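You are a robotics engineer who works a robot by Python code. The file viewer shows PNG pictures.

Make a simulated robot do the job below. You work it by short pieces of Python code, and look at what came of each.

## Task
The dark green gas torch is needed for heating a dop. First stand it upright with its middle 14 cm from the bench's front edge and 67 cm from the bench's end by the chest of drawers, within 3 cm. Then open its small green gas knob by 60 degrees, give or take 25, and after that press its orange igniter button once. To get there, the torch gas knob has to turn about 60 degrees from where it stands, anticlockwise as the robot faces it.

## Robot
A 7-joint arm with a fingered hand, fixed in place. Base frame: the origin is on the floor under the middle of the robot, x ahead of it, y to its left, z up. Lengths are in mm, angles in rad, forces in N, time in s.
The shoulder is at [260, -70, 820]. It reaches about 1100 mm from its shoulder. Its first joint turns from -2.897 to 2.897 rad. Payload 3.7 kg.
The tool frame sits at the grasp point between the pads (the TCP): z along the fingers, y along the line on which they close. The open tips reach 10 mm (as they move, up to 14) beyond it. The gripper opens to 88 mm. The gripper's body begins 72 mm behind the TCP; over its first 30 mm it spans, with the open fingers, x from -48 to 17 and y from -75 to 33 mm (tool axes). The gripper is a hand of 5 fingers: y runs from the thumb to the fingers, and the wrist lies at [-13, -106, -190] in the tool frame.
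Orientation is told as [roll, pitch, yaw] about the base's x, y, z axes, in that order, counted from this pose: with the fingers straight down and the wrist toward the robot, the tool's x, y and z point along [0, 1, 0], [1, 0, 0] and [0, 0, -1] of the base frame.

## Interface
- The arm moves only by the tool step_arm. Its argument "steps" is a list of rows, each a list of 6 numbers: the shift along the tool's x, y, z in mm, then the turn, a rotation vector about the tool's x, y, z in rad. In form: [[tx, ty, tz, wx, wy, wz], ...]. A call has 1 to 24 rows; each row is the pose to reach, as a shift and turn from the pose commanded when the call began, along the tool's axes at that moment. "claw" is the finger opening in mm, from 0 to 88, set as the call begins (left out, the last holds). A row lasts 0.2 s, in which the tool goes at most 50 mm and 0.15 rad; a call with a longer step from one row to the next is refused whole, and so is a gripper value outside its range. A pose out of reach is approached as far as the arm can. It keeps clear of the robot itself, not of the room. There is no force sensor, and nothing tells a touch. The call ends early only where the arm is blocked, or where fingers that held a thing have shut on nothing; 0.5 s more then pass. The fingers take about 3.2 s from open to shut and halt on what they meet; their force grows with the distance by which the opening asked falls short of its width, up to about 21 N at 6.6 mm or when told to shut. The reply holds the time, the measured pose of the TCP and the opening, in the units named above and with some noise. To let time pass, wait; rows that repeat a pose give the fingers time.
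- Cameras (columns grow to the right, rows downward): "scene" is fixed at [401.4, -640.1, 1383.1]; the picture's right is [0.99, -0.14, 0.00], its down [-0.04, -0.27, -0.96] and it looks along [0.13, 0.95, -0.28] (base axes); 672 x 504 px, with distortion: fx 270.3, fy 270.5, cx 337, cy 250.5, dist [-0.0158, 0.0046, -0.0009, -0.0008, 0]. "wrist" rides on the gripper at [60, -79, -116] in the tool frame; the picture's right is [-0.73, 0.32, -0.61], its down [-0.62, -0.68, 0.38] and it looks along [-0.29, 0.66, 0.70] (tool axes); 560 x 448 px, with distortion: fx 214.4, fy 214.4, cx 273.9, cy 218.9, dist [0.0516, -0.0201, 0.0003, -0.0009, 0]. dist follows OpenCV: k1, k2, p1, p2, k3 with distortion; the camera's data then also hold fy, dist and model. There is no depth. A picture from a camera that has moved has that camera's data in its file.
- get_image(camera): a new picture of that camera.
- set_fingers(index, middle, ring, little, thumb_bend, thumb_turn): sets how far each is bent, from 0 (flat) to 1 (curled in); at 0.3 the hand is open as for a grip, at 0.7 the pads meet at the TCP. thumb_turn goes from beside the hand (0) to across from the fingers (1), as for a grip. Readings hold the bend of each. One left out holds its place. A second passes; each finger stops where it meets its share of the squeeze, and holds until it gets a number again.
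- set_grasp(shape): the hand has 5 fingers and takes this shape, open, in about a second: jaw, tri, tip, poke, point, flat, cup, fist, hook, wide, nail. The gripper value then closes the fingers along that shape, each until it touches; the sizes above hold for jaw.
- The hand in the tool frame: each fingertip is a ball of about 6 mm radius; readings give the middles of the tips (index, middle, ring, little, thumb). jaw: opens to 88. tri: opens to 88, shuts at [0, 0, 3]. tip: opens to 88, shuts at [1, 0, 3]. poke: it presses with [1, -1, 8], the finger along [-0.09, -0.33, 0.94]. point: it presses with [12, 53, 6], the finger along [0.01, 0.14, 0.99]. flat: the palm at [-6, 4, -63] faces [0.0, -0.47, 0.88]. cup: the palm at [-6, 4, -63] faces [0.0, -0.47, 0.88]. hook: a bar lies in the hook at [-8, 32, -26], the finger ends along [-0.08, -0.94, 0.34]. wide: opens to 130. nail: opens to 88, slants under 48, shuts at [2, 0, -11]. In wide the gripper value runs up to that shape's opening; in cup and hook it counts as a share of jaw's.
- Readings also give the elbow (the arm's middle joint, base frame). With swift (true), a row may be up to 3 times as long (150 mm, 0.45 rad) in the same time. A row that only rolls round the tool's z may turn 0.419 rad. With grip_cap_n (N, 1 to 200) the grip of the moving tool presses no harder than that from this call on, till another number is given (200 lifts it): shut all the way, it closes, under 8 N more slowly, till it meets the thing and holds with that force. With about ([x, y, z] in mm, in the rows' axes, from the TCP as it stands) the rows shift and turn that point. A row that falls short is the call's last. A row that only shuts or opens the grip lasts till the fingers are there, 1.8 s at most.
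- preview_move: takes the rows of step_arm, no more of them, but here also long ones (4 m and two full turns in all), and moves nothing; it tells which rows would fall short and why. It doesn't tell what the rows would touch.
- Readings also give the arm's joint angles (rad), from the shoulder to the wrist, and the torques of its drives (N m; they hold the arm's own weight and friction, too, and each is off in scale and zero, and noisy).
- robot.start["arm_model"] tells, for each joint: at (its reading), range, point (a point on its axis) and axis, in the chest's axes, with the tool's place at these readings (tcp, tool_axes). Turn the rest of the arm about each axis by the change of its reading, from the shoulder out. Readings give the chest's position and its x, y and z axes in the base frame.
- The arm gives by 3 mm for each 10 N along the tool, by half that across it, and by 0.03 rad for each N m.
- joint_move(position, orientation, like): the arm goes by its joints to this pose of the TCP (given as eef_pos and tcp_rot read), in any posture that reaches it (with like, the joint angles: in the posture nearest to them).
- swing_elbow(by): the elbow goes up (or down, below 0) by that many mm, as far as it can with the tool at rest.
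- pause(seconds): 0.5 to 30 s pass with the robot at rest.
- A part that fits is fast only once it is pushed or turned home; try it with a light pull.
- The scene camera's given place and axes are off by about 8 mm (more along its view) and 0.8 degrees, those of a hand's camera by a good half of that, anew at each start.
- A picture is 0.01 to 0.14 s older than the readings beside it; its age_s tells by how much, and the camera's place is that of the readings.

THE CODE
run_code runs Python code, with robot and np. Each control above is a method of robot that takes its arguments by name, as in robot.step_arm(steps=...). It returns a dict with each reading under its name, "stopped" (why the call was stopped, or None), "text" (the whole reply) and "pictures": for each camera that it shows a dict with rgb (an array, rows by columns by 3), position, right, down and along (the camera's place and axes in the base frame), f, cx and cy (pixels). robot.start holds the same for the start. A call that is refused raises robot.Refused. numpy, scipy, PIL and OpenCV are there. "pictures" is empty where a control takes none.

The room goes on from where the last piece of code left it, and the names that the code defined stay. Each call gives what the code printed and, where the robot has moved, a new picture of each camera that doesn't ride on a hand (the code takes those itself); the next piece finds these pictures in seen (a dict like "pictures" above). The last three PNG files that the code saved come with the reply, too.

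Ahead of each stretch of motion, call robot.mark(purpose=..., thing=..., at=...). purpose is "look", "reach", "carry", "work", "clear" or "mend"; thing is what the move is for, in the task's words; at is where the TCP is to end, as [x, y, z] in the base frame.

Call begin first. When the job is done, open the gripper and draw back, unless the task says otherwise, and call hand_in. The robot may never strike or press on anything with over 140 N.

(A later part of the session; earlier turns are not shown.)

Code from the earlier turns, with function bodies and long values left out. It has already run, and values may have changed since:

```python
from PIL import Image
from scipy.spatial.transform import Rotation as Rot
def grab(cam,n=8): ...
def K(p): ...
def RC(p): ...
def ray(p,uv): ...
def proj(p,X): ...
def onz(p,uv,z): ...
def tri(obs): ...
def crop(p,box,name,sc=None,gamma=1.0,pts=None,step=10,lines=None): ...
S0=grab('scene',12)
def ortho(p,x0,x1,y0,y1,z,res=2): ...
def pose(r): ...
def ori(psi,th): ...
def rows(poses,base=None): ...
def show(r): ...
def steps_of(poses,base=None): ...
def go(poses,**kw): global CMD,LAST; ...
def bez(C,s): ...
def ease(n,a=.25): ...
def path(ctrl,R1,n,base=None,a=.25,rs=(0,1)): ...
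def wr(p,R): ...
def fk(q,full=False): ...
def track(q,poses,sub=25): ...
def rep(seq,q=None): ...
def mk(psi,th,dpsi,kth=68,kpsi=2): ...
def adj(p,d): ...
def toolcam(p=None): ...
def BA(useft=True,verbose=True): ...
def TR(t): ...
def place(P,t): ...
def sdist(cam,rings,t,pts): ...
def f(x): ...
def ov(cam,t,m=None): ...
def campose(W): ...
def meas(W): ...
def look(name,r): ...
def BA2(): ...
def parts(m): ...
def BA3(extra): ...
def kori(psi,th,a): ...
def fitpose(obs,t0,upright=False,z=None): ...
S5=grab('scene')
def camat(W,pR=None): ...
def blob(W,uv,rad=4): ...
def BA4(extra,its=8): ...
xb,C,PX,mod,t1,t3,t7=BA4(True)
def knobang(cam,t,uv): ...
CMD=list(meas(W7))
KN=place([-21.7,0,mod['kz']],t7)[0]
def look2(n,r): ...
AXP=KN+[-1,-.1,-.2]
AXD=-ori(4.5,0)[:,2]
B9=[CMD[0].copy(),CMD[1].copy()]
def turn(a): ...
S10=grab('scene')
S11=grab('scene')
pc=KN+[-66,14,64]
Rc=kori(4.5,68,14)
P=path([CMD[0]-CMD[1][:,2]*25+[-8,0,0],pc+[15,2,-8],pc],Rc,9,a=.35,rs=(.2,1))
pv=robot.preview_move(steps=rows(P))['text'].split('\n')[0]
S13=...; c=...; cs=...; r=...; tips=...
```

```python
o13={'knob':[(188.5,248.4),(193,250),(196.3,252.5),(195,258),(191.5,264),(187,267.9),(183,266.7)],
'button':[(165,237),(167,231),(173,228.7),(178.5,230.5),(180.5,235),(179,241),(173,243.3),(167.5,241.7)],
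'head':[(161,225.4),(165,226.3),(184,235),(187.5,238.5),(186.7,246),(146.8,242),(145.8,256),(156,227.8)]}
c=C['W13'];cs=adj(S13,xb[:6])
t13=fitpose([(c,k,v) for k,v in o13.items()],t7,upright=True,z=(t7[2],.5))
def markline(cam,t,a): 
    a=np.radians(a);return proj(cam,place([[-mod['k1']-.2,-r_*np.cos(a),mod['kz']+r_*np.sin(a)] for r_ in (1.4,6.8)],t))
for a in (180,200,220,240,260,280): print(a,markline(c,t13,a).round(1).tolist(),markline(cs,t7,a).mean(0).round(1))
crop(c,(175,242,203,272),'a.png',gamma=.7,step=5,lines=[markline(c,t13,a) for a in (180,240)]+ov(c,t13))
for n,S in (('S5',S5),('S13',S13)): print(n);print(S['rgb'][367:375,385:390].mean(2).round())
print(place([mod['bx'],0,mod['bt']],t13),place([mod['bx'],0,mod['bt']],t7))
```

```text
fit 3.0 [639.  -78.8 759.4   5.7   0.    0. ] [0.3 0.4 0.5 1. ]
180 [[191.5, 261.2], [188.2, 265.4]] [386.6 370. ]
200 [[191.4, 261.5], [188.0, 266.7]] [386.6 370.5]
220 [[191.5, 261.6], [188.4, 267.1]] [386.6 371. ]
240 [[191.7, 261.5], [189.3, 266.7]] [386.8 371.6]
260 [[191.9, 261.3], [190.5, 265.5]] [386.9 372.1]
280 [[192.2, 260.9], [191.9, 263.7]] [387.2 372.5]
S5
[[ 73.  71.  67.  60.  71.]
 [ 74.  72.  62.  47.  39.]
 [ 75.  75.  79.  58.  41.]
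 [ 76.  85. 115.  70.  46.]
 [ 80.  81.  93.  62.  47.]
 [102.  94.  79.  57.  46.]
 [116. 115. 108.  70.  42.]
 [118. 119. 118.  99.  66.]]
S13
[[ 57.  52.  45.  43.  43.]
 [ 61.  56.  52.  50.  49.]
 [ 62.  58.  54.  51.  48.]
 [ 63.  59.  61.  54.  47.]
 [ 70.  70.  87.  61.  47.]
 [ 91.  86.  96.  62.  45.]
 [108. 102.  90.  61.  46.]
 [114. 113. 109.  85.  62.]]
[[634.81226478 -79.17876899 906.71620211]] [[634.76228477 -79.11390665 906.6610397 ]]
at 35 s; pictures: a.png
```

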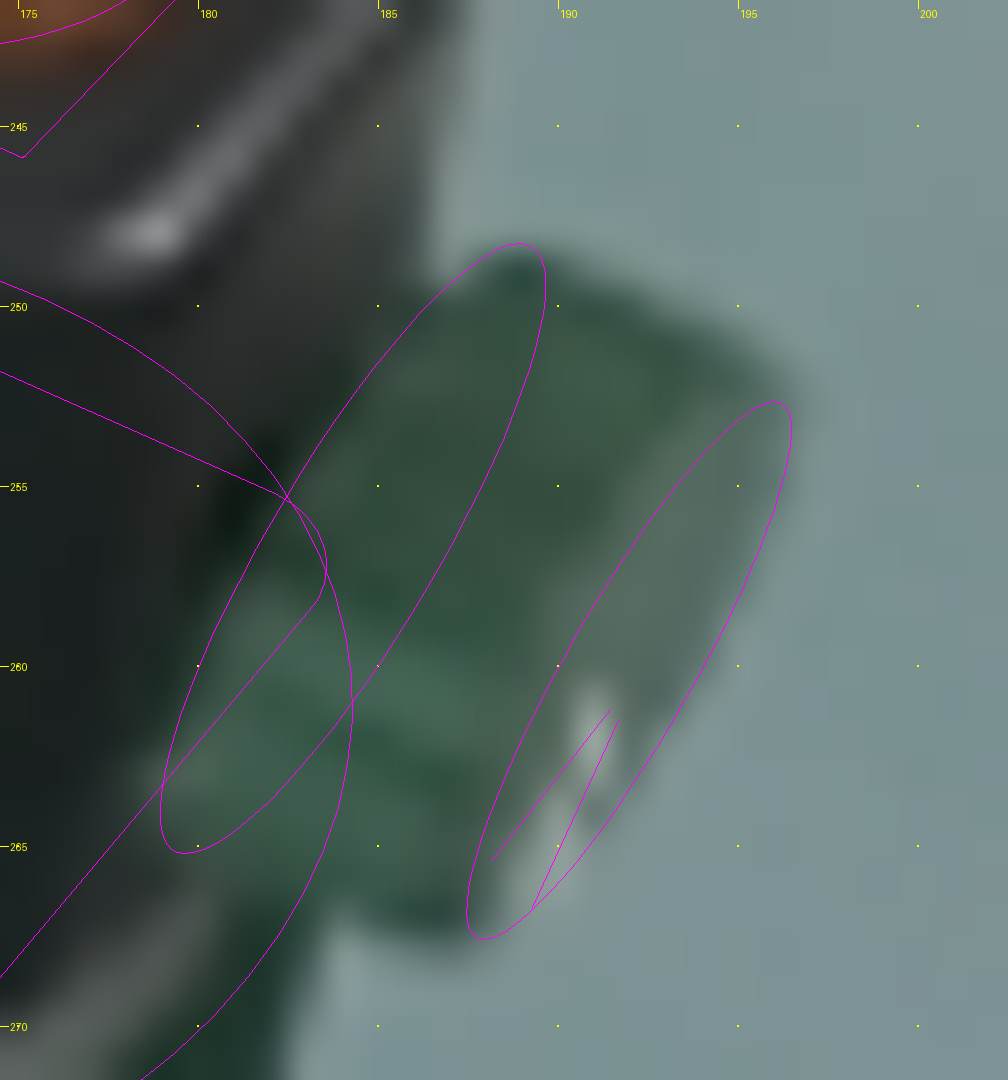

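```python
t7=t13.copy();t7[3]=5
CMD=[CMD[0]+[.6,.9,1.0],CMD[1]]
BT=place([mod['bx'],0,mod['bt']],t7)[0]
Rp=kori(5,84.5,19.3)
robot.mark(purpose='reach',thing='orange igniter button',at=(BT+[0,0,14]).tolist())
r=robot.set_grasp(shape='poke');show(r)
ti=np.array(r['fingertips'][0]);print((np.array(r['fingertips'])-ti)@Rp.T)
pp=BT+[0,0,6+7]-Rp@ti
P=path([pp+[-25,2,40],pp+[0,0,22],pp],Rp,9,a=.35,rs=(0,.8))
pv=robot.preview_move(steps=rows(P+[(pp-[0,0,20],Rp)]))['text'];print(pv,steps_of(P).max(0))
if pv.startswith('every') and np.linalg.norm(ti-[1.5,1,2.5])<5:
    r=go(P);show(r)
    c,tips=look2('W14',r);S14=grab('scene');cs=adj(S14,xb[:6])
    crop(c,(170,180,320,330),'a.png',gamma=.55,lines=ov(c,t7),pts=proj(c,tips),step=10)
    crop(cs,(360,330,440,415),'b.png',gamma=.7,pts=proj(cs,tips))
```

```text
stopped None
time_s 36.8
eef_pos [552.5, -65.3, 949.1]
tcp_rot [0.388, -0.244, -1.497]
width 0.1
shape poke
bend [0.69, 0.91, 0.91, 0.92, 1.0, 0.91]
fingertips [[2.0, 3.1, 3.5], [-8.4, -3.9, -36.7], [-21.0, -5.7, -41.1], [-32.2, -7.3, -47.3], [10.3, -0.7, -30.7]]
joint angles [0.124, -0.461, 0.534, 2.492, -0.831, 1.127, 2.36]
joint torques [-0.84, 1.12, -2.64, -9.3, -0.32, 0.12, -0.15]
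elbow [90.1, -28.8, 1256.2]
[[  0.           0.           0.        ]
 [-15.85083382  18.19038938  34.51174875]
 [-29.00465605  19.7973352   36.91064137]
 [-40.98111866  21.95677363  41.19330049]
 [  3.64876609  15.47783583  31.62424867]]
every row is in reach
fingertips at the last pose, as now bent (base frame): [[635.0, -79.0, 899.0], [620.0, -62.0, 933.0], [606.0, -59.0, 936.0], [595.0, -57.0, 939.0], [639.0, -64.0, 930.0]] [18.6195553   0.06412555]
err [ 0.5 -0.8 -0.5] [-0.08  0.16  0.03]
stopped None
time_s 38.8
eef_pos [632.6, -76.1, 921.3]
tcp_rot [0.093, -0.338, -1.482]
width 0.1
shape poke
bend [0.71, 0.93, 0.95, 0.96, 1.0, 1.0]
fingertips [[2.2, -0.5, 2.0], [-8.5, -3.2, -40.5], [-21.1, -6.2, -45.7], [-30.6, -7.0, -52.0], [5.2, -2.2, -34.0]]
joint angles [0.202, -0.082, 0.611, 2.307, -0.937, 1.353, 2.339]
joint torques [-0.48, -6.42, -1.38, -8.14, -0.32, 0.28, -0.09]
elbow [262.1, -47.3, 1287.8]
meas-cmd [-0.2 -1.  -0.1]
tips in torch frame [[ -4.5   2.9 160.5]
 [ -4.9  16.5 194. ]]
at 39 s; pictures: scene, a.png, b.png
```

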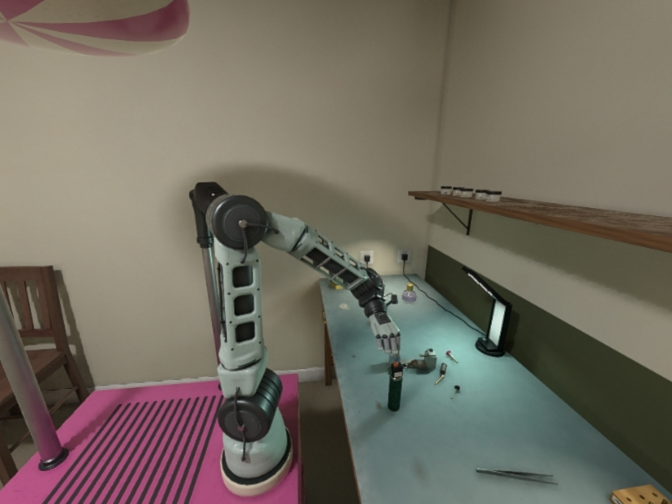

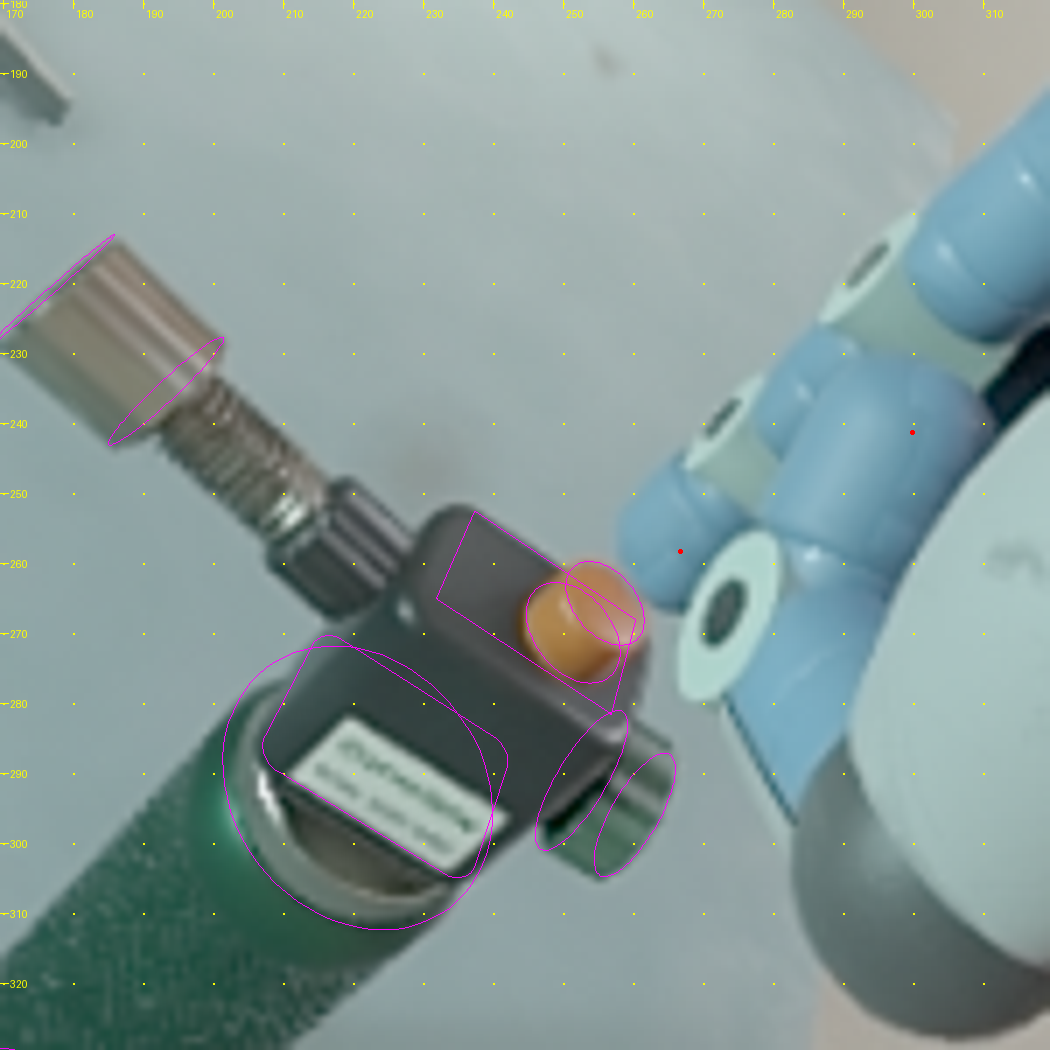

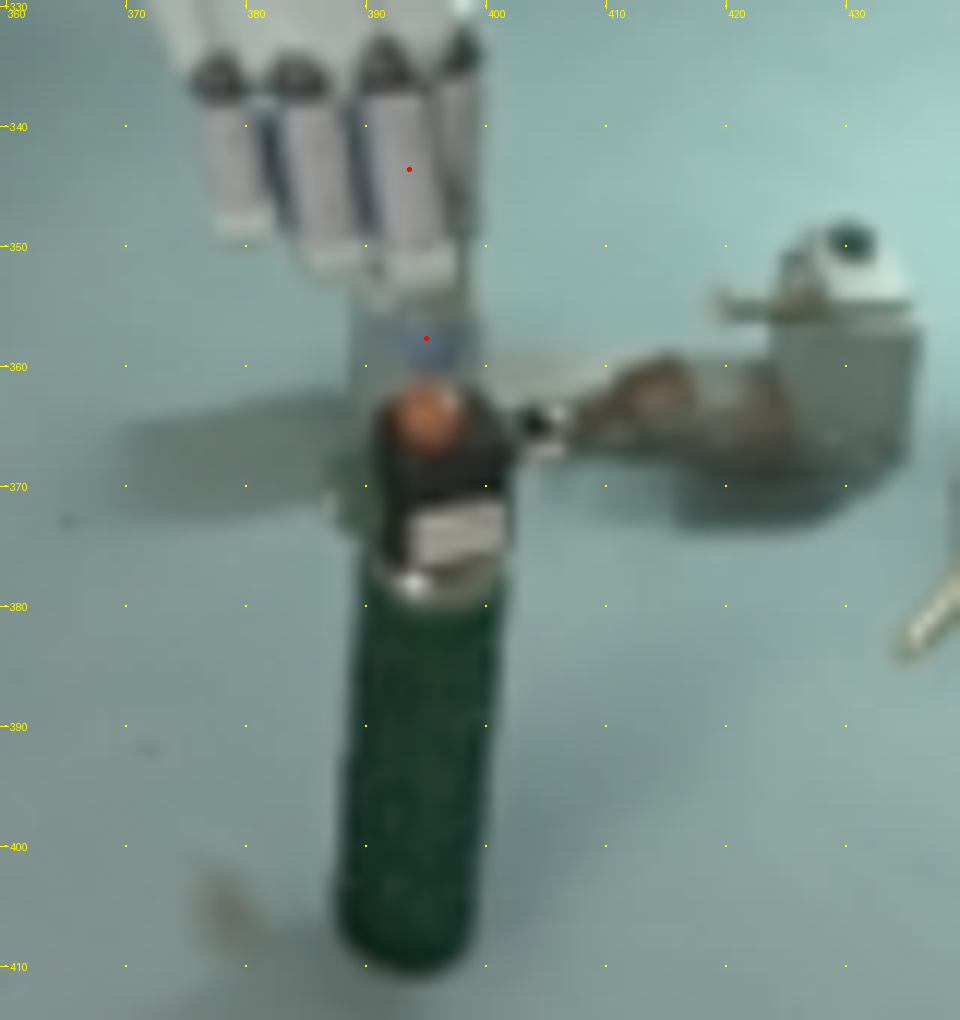

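```python
PB=CMD[0]+[.8,-2.8,-7.2]   # fingertip just on the button
robot.mark(purpose='work',thing='orange igniter button',at=(PB-[0,0,5.5]).tolist())
r=go([(PB+[0,.6,4.8],Rp)]+[(PB+[0,0,z],Rp) for z in (2.3,0,-2,-4,-5.5)]);show(r)
c,tips=look2('W15',r);S15=grab('scene');cs=adj(S15,xb[:6])
crop(c,(120,140,320,330),'a.png',gamma=.7,step=10)
crop(c,(215,220,295,305),'b.png',gamma=.55,lines=ov(c,t7),pts=proj(c,tips),step=5)
crop(cs,(360,330,460,415),'c.png',gamma=.8,pts=proj(cs,tips))
```

```text
err [-1.2 -0.3  1.8] [-0.18 -0.07 -0.01]
stopped None
time_s 40.5
eef_pos [631.7, -78.4, 910.9]
tcp_rot [0.097, -0.34, -1.484]
width 0.1
shape poke
bend [0.71, 0.93, 0.95, 0.96, 1.0, 1.0]
fingertips [[1.7, 3.3, 2.9], [-8.5, -3.2, -40.5], [-21.1, -6.2, -45.7], [-30.6, -7.0, -52.0], [5.2, -2.2, -34.0]]
joint angles [0.201, -0.065, 0.613, 2.325, -0.953, 1.34, 2.372]
joint torques [-0.12, -4.21, -1.42, -6.09, 0.55, -0.13, -0.22]
elbow [269.7, -47.6, 1287.6]
meas-cmd [-1.1  0.2  2.2]
tips in torch frame [[ -5.   -2.6 150.4]
 [ -5.1  15.  183.5]]
at 40 s; pictures: scene, a.png, b.png, c.png
```

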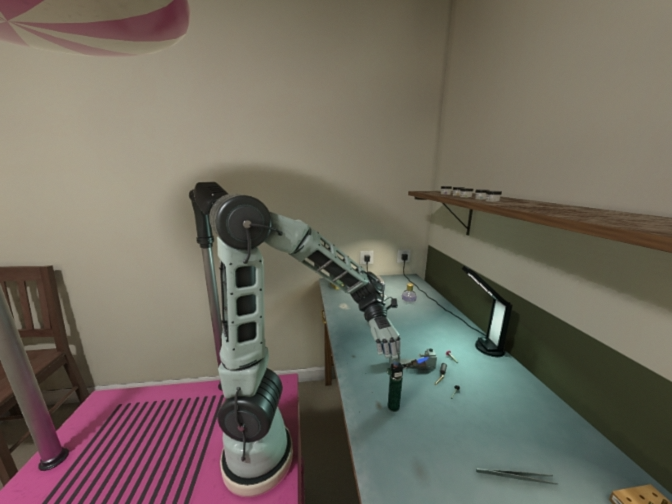

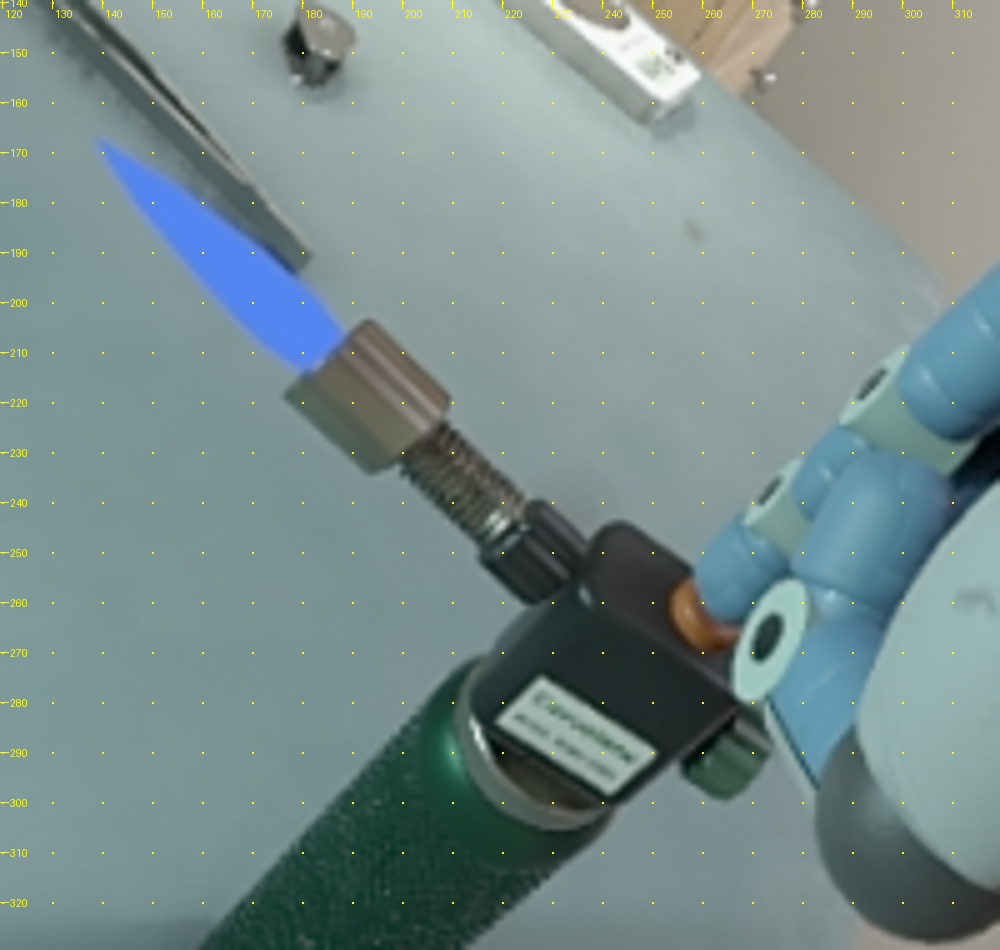

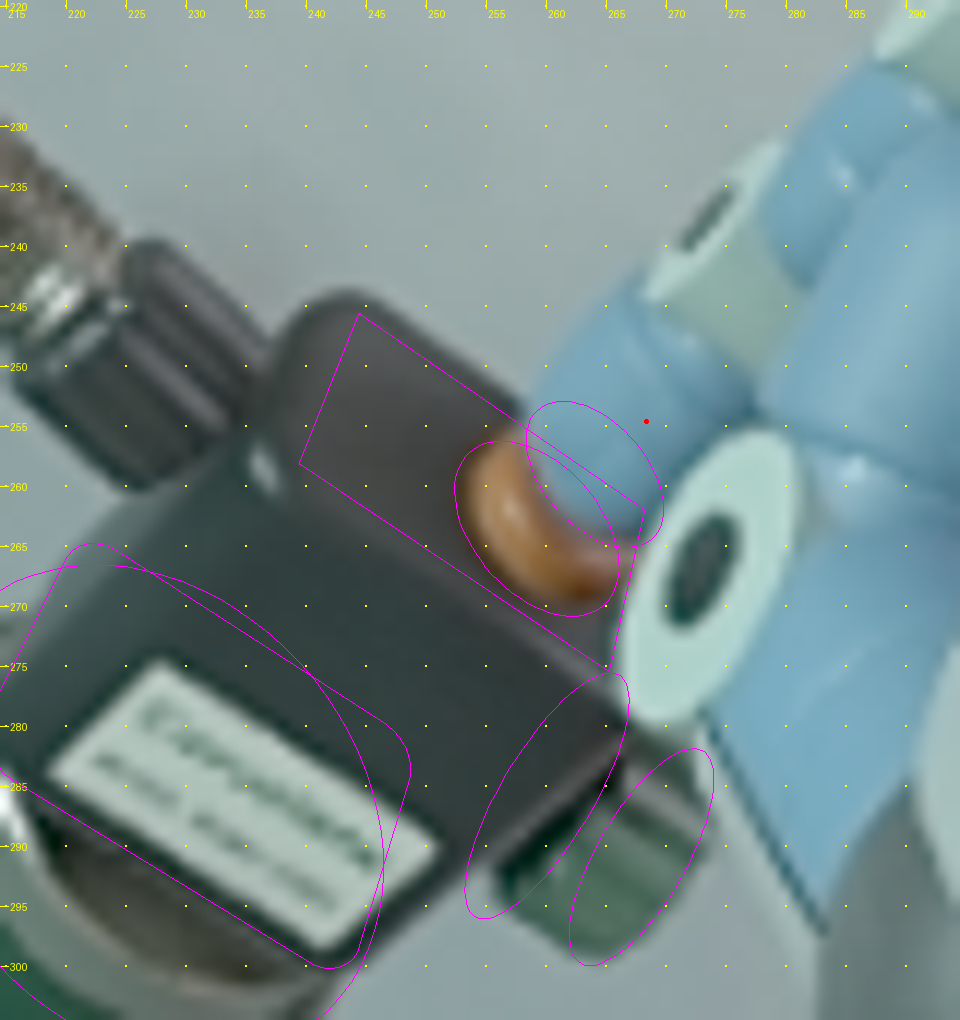

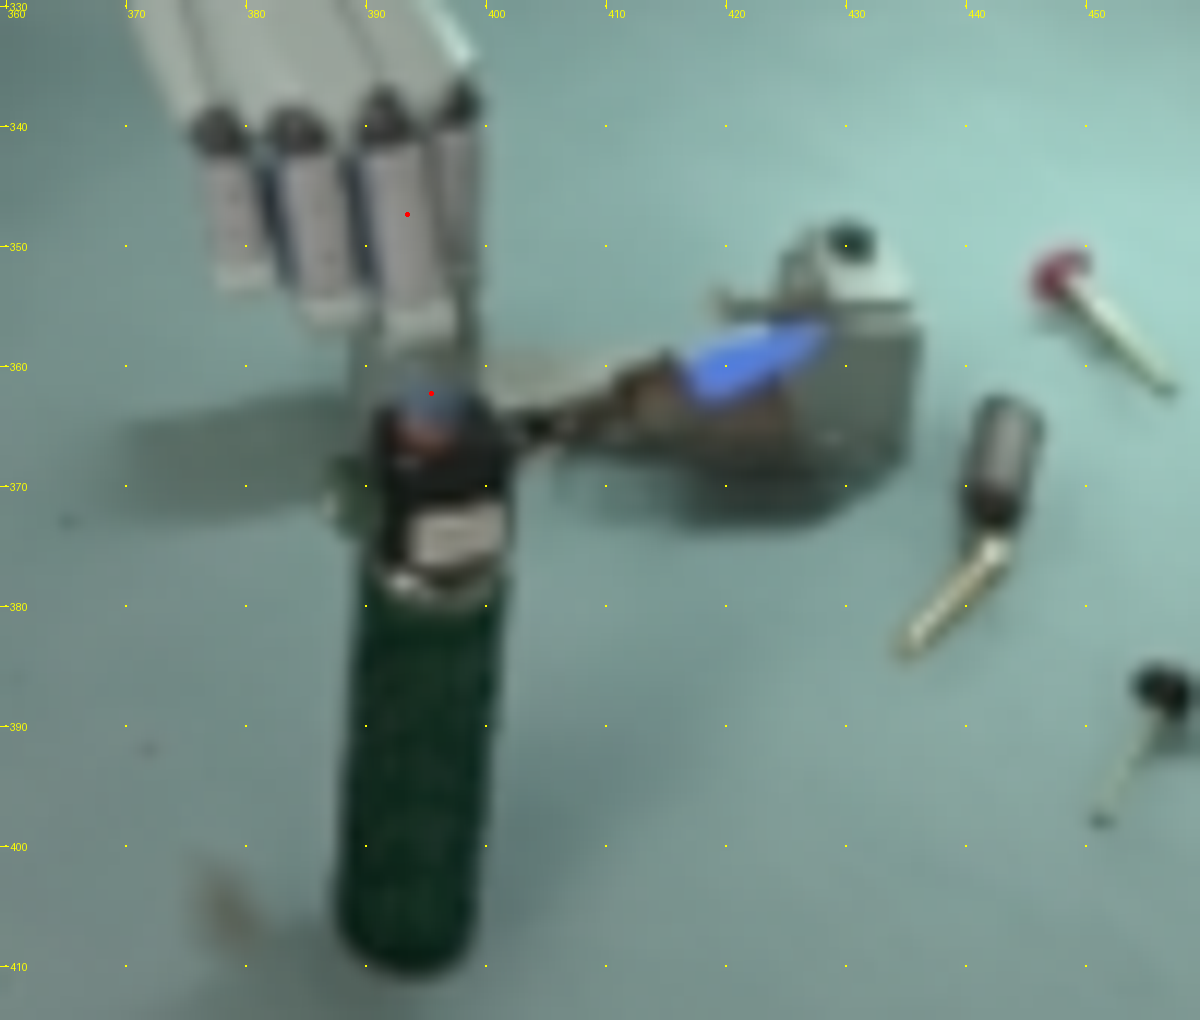

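```python
pe=np.array([520,-70,1060.]);Re=kori(5,78,10)
b=[PB+[0,0,6],Rp]
P=[(PB+[0,0,z],Rp) for z in (-3,.5,6)]+path([PB+[0,0,80],pe+[50,0,-30],pe],Re,9,base=b,a=.3,rs=(.15,1))
pv=robot.preview_move(steps=rows(P))['text'].split('\n')[0];print(pv,steps_of(P)[:,0].round())
if pv.startswith('every'):
    robot.mark(purpose='clear',thing='dark green gas torch',at=pe.tolist())
    r=go(P);r=robot.set_grasp(shape='jaw');show(r)
    c,tips=look2('W16',r);S16=grab('scene',30);cs=adj(S16,xb[:6])
    u,v=proj(c,place([10,0,90],t7))[0].astype(int)
    crop(c,(max(u-80,0),v-65,u+55,v+65),'a.png',gamma=.6,lines=ov(c,t7)[:2]+[markline(c,t7,180)])
    u,v=proj(c,KN)[0].astype(int)
    crop(c,(u-25,v-25,u+15,v+15),'b.png',gamma=.6,step=5)
    for a in (180,220,240,260): print(a,markline(c,t7,a).round(1).tolist())
    Image.fromarray(np.hstack([S0['rgb'][250:504,310:610],S16['rgb'][250:504,310:610]]).astype(np.uint8)).resize((1500,635),Image.BICUBIC).save('c.png')
    print('from front edge',t7[0]-500,'from drawer end',t7[1]-PX['corner'][1],PX['corner'])
```

```text
every row is in reach [ 2.  4.  6.  6. 18. 28. 29. 30. 30. 27. 16.  5.]
err [ 0.7 -0.5 -1.2] [-0.22  0.29 -0.2 ]
stopped None
time_s 44.7
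eef_pos [520.7, -70.5, 1058.7]
tcp_rot [0.204, -0.178, -1.486]
width 79.5
shape jaw
bend [0.33, 0.35, 0.34, 0.41, 0.34, 0.98]
fingertips [[3.2, 46.6, 3.0], [-9.4, 44.5, 3.0], [-22.8, 46.0, 2.0], [-36.0, 39.3, -13.0], [0.5, -48.2, 2.2]]
joint angles [0.108, -0.55, 0.394, 2.227, -0.651, 1.405, 1.881]
joint torques [-0.24, 2.07, -2.38, -9.64, -0.45, 0.03, -0.13]
elbow [54.3, -30.4, 1237.8]
meas-cmd [ 0.3 -1.  -1.3]
tips in torch frame [[-113.9  -28.2  305.3]
 [-116.5   65.1  288.8]]
180 [[132.1, 283.9], [128.4, 287.8]]
220 [[132.2, 284.0], [129.1, 288.3]]
240 [[132.4, 283.8], [130.2, 287.5]]
260 [[132.7, 283.6], [131.6, 286.2]]
from front edge 138.9796452599976 from drawer end 669.9171734249664 [ 501.63807741 -748.68238798  759.30247016]
at 45 s; pictures: scene, a.png, b.png, c.png
```

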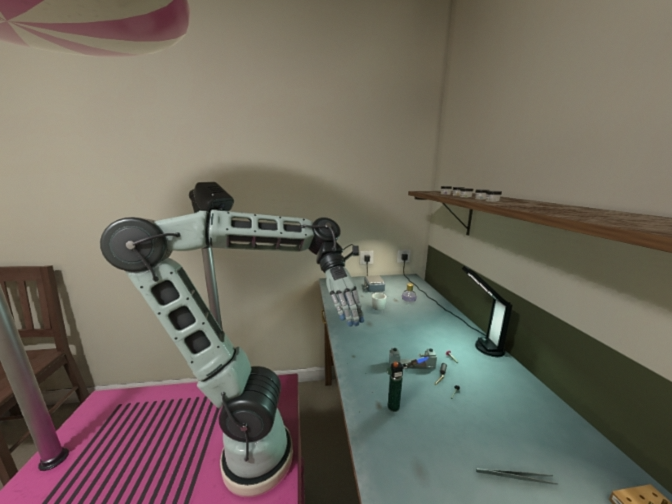

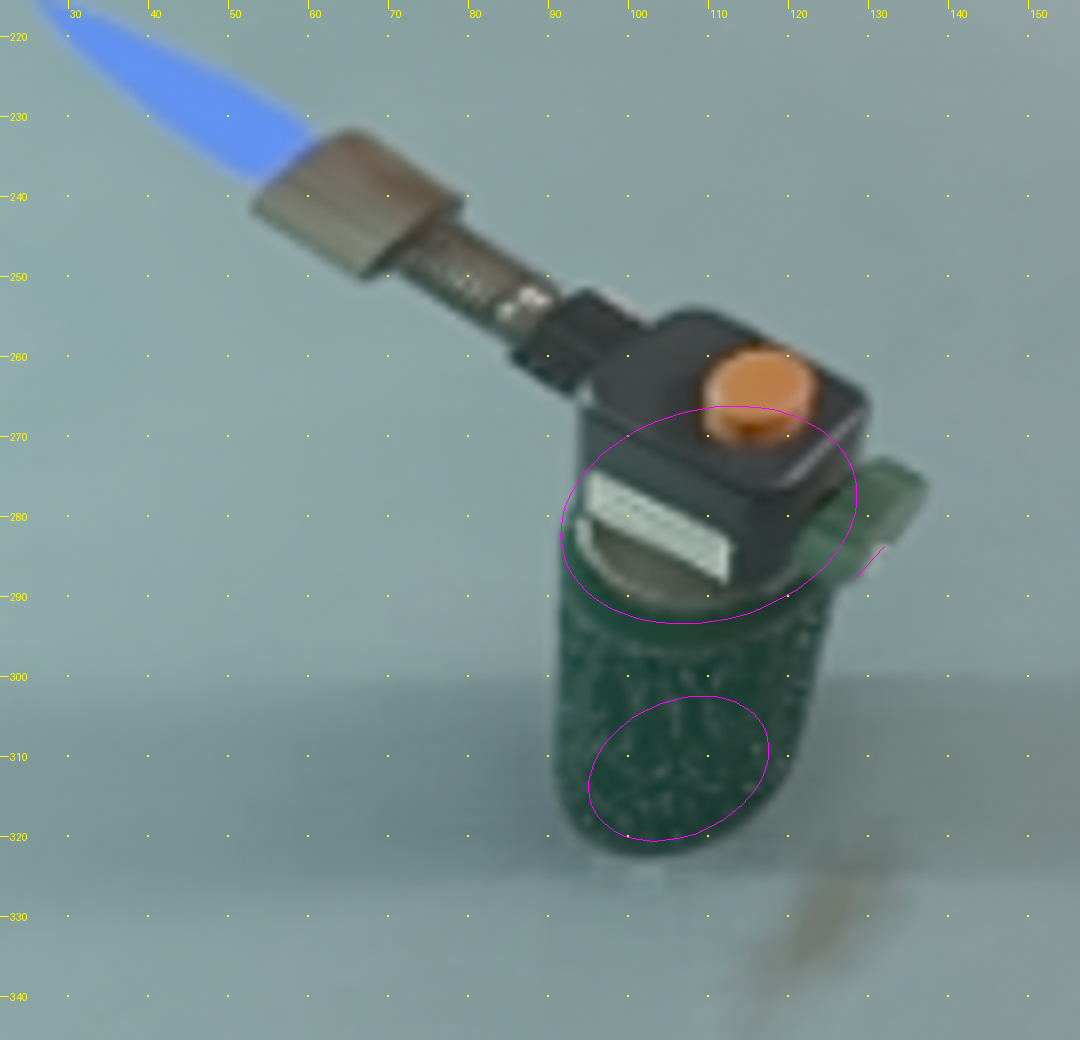

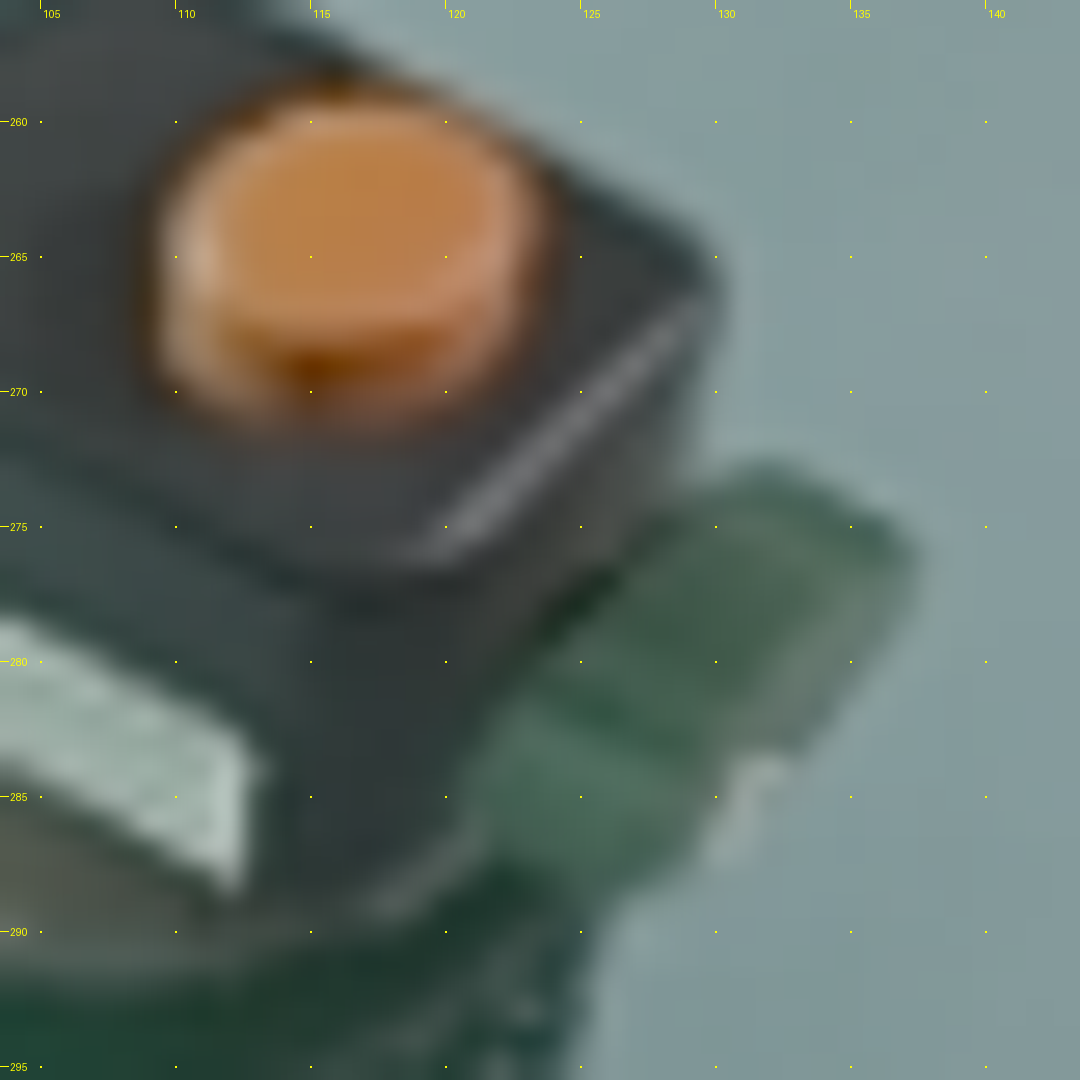

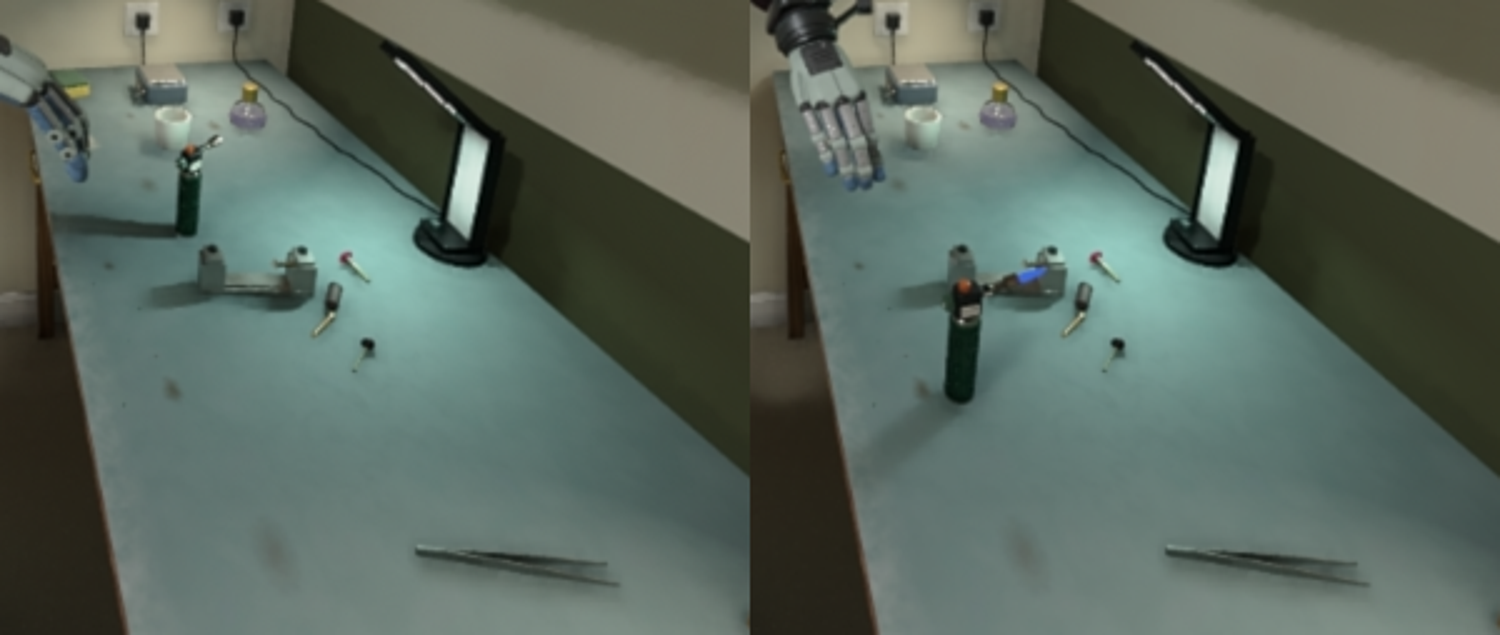

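Request:
hand_in()

```text
Handed in.
```

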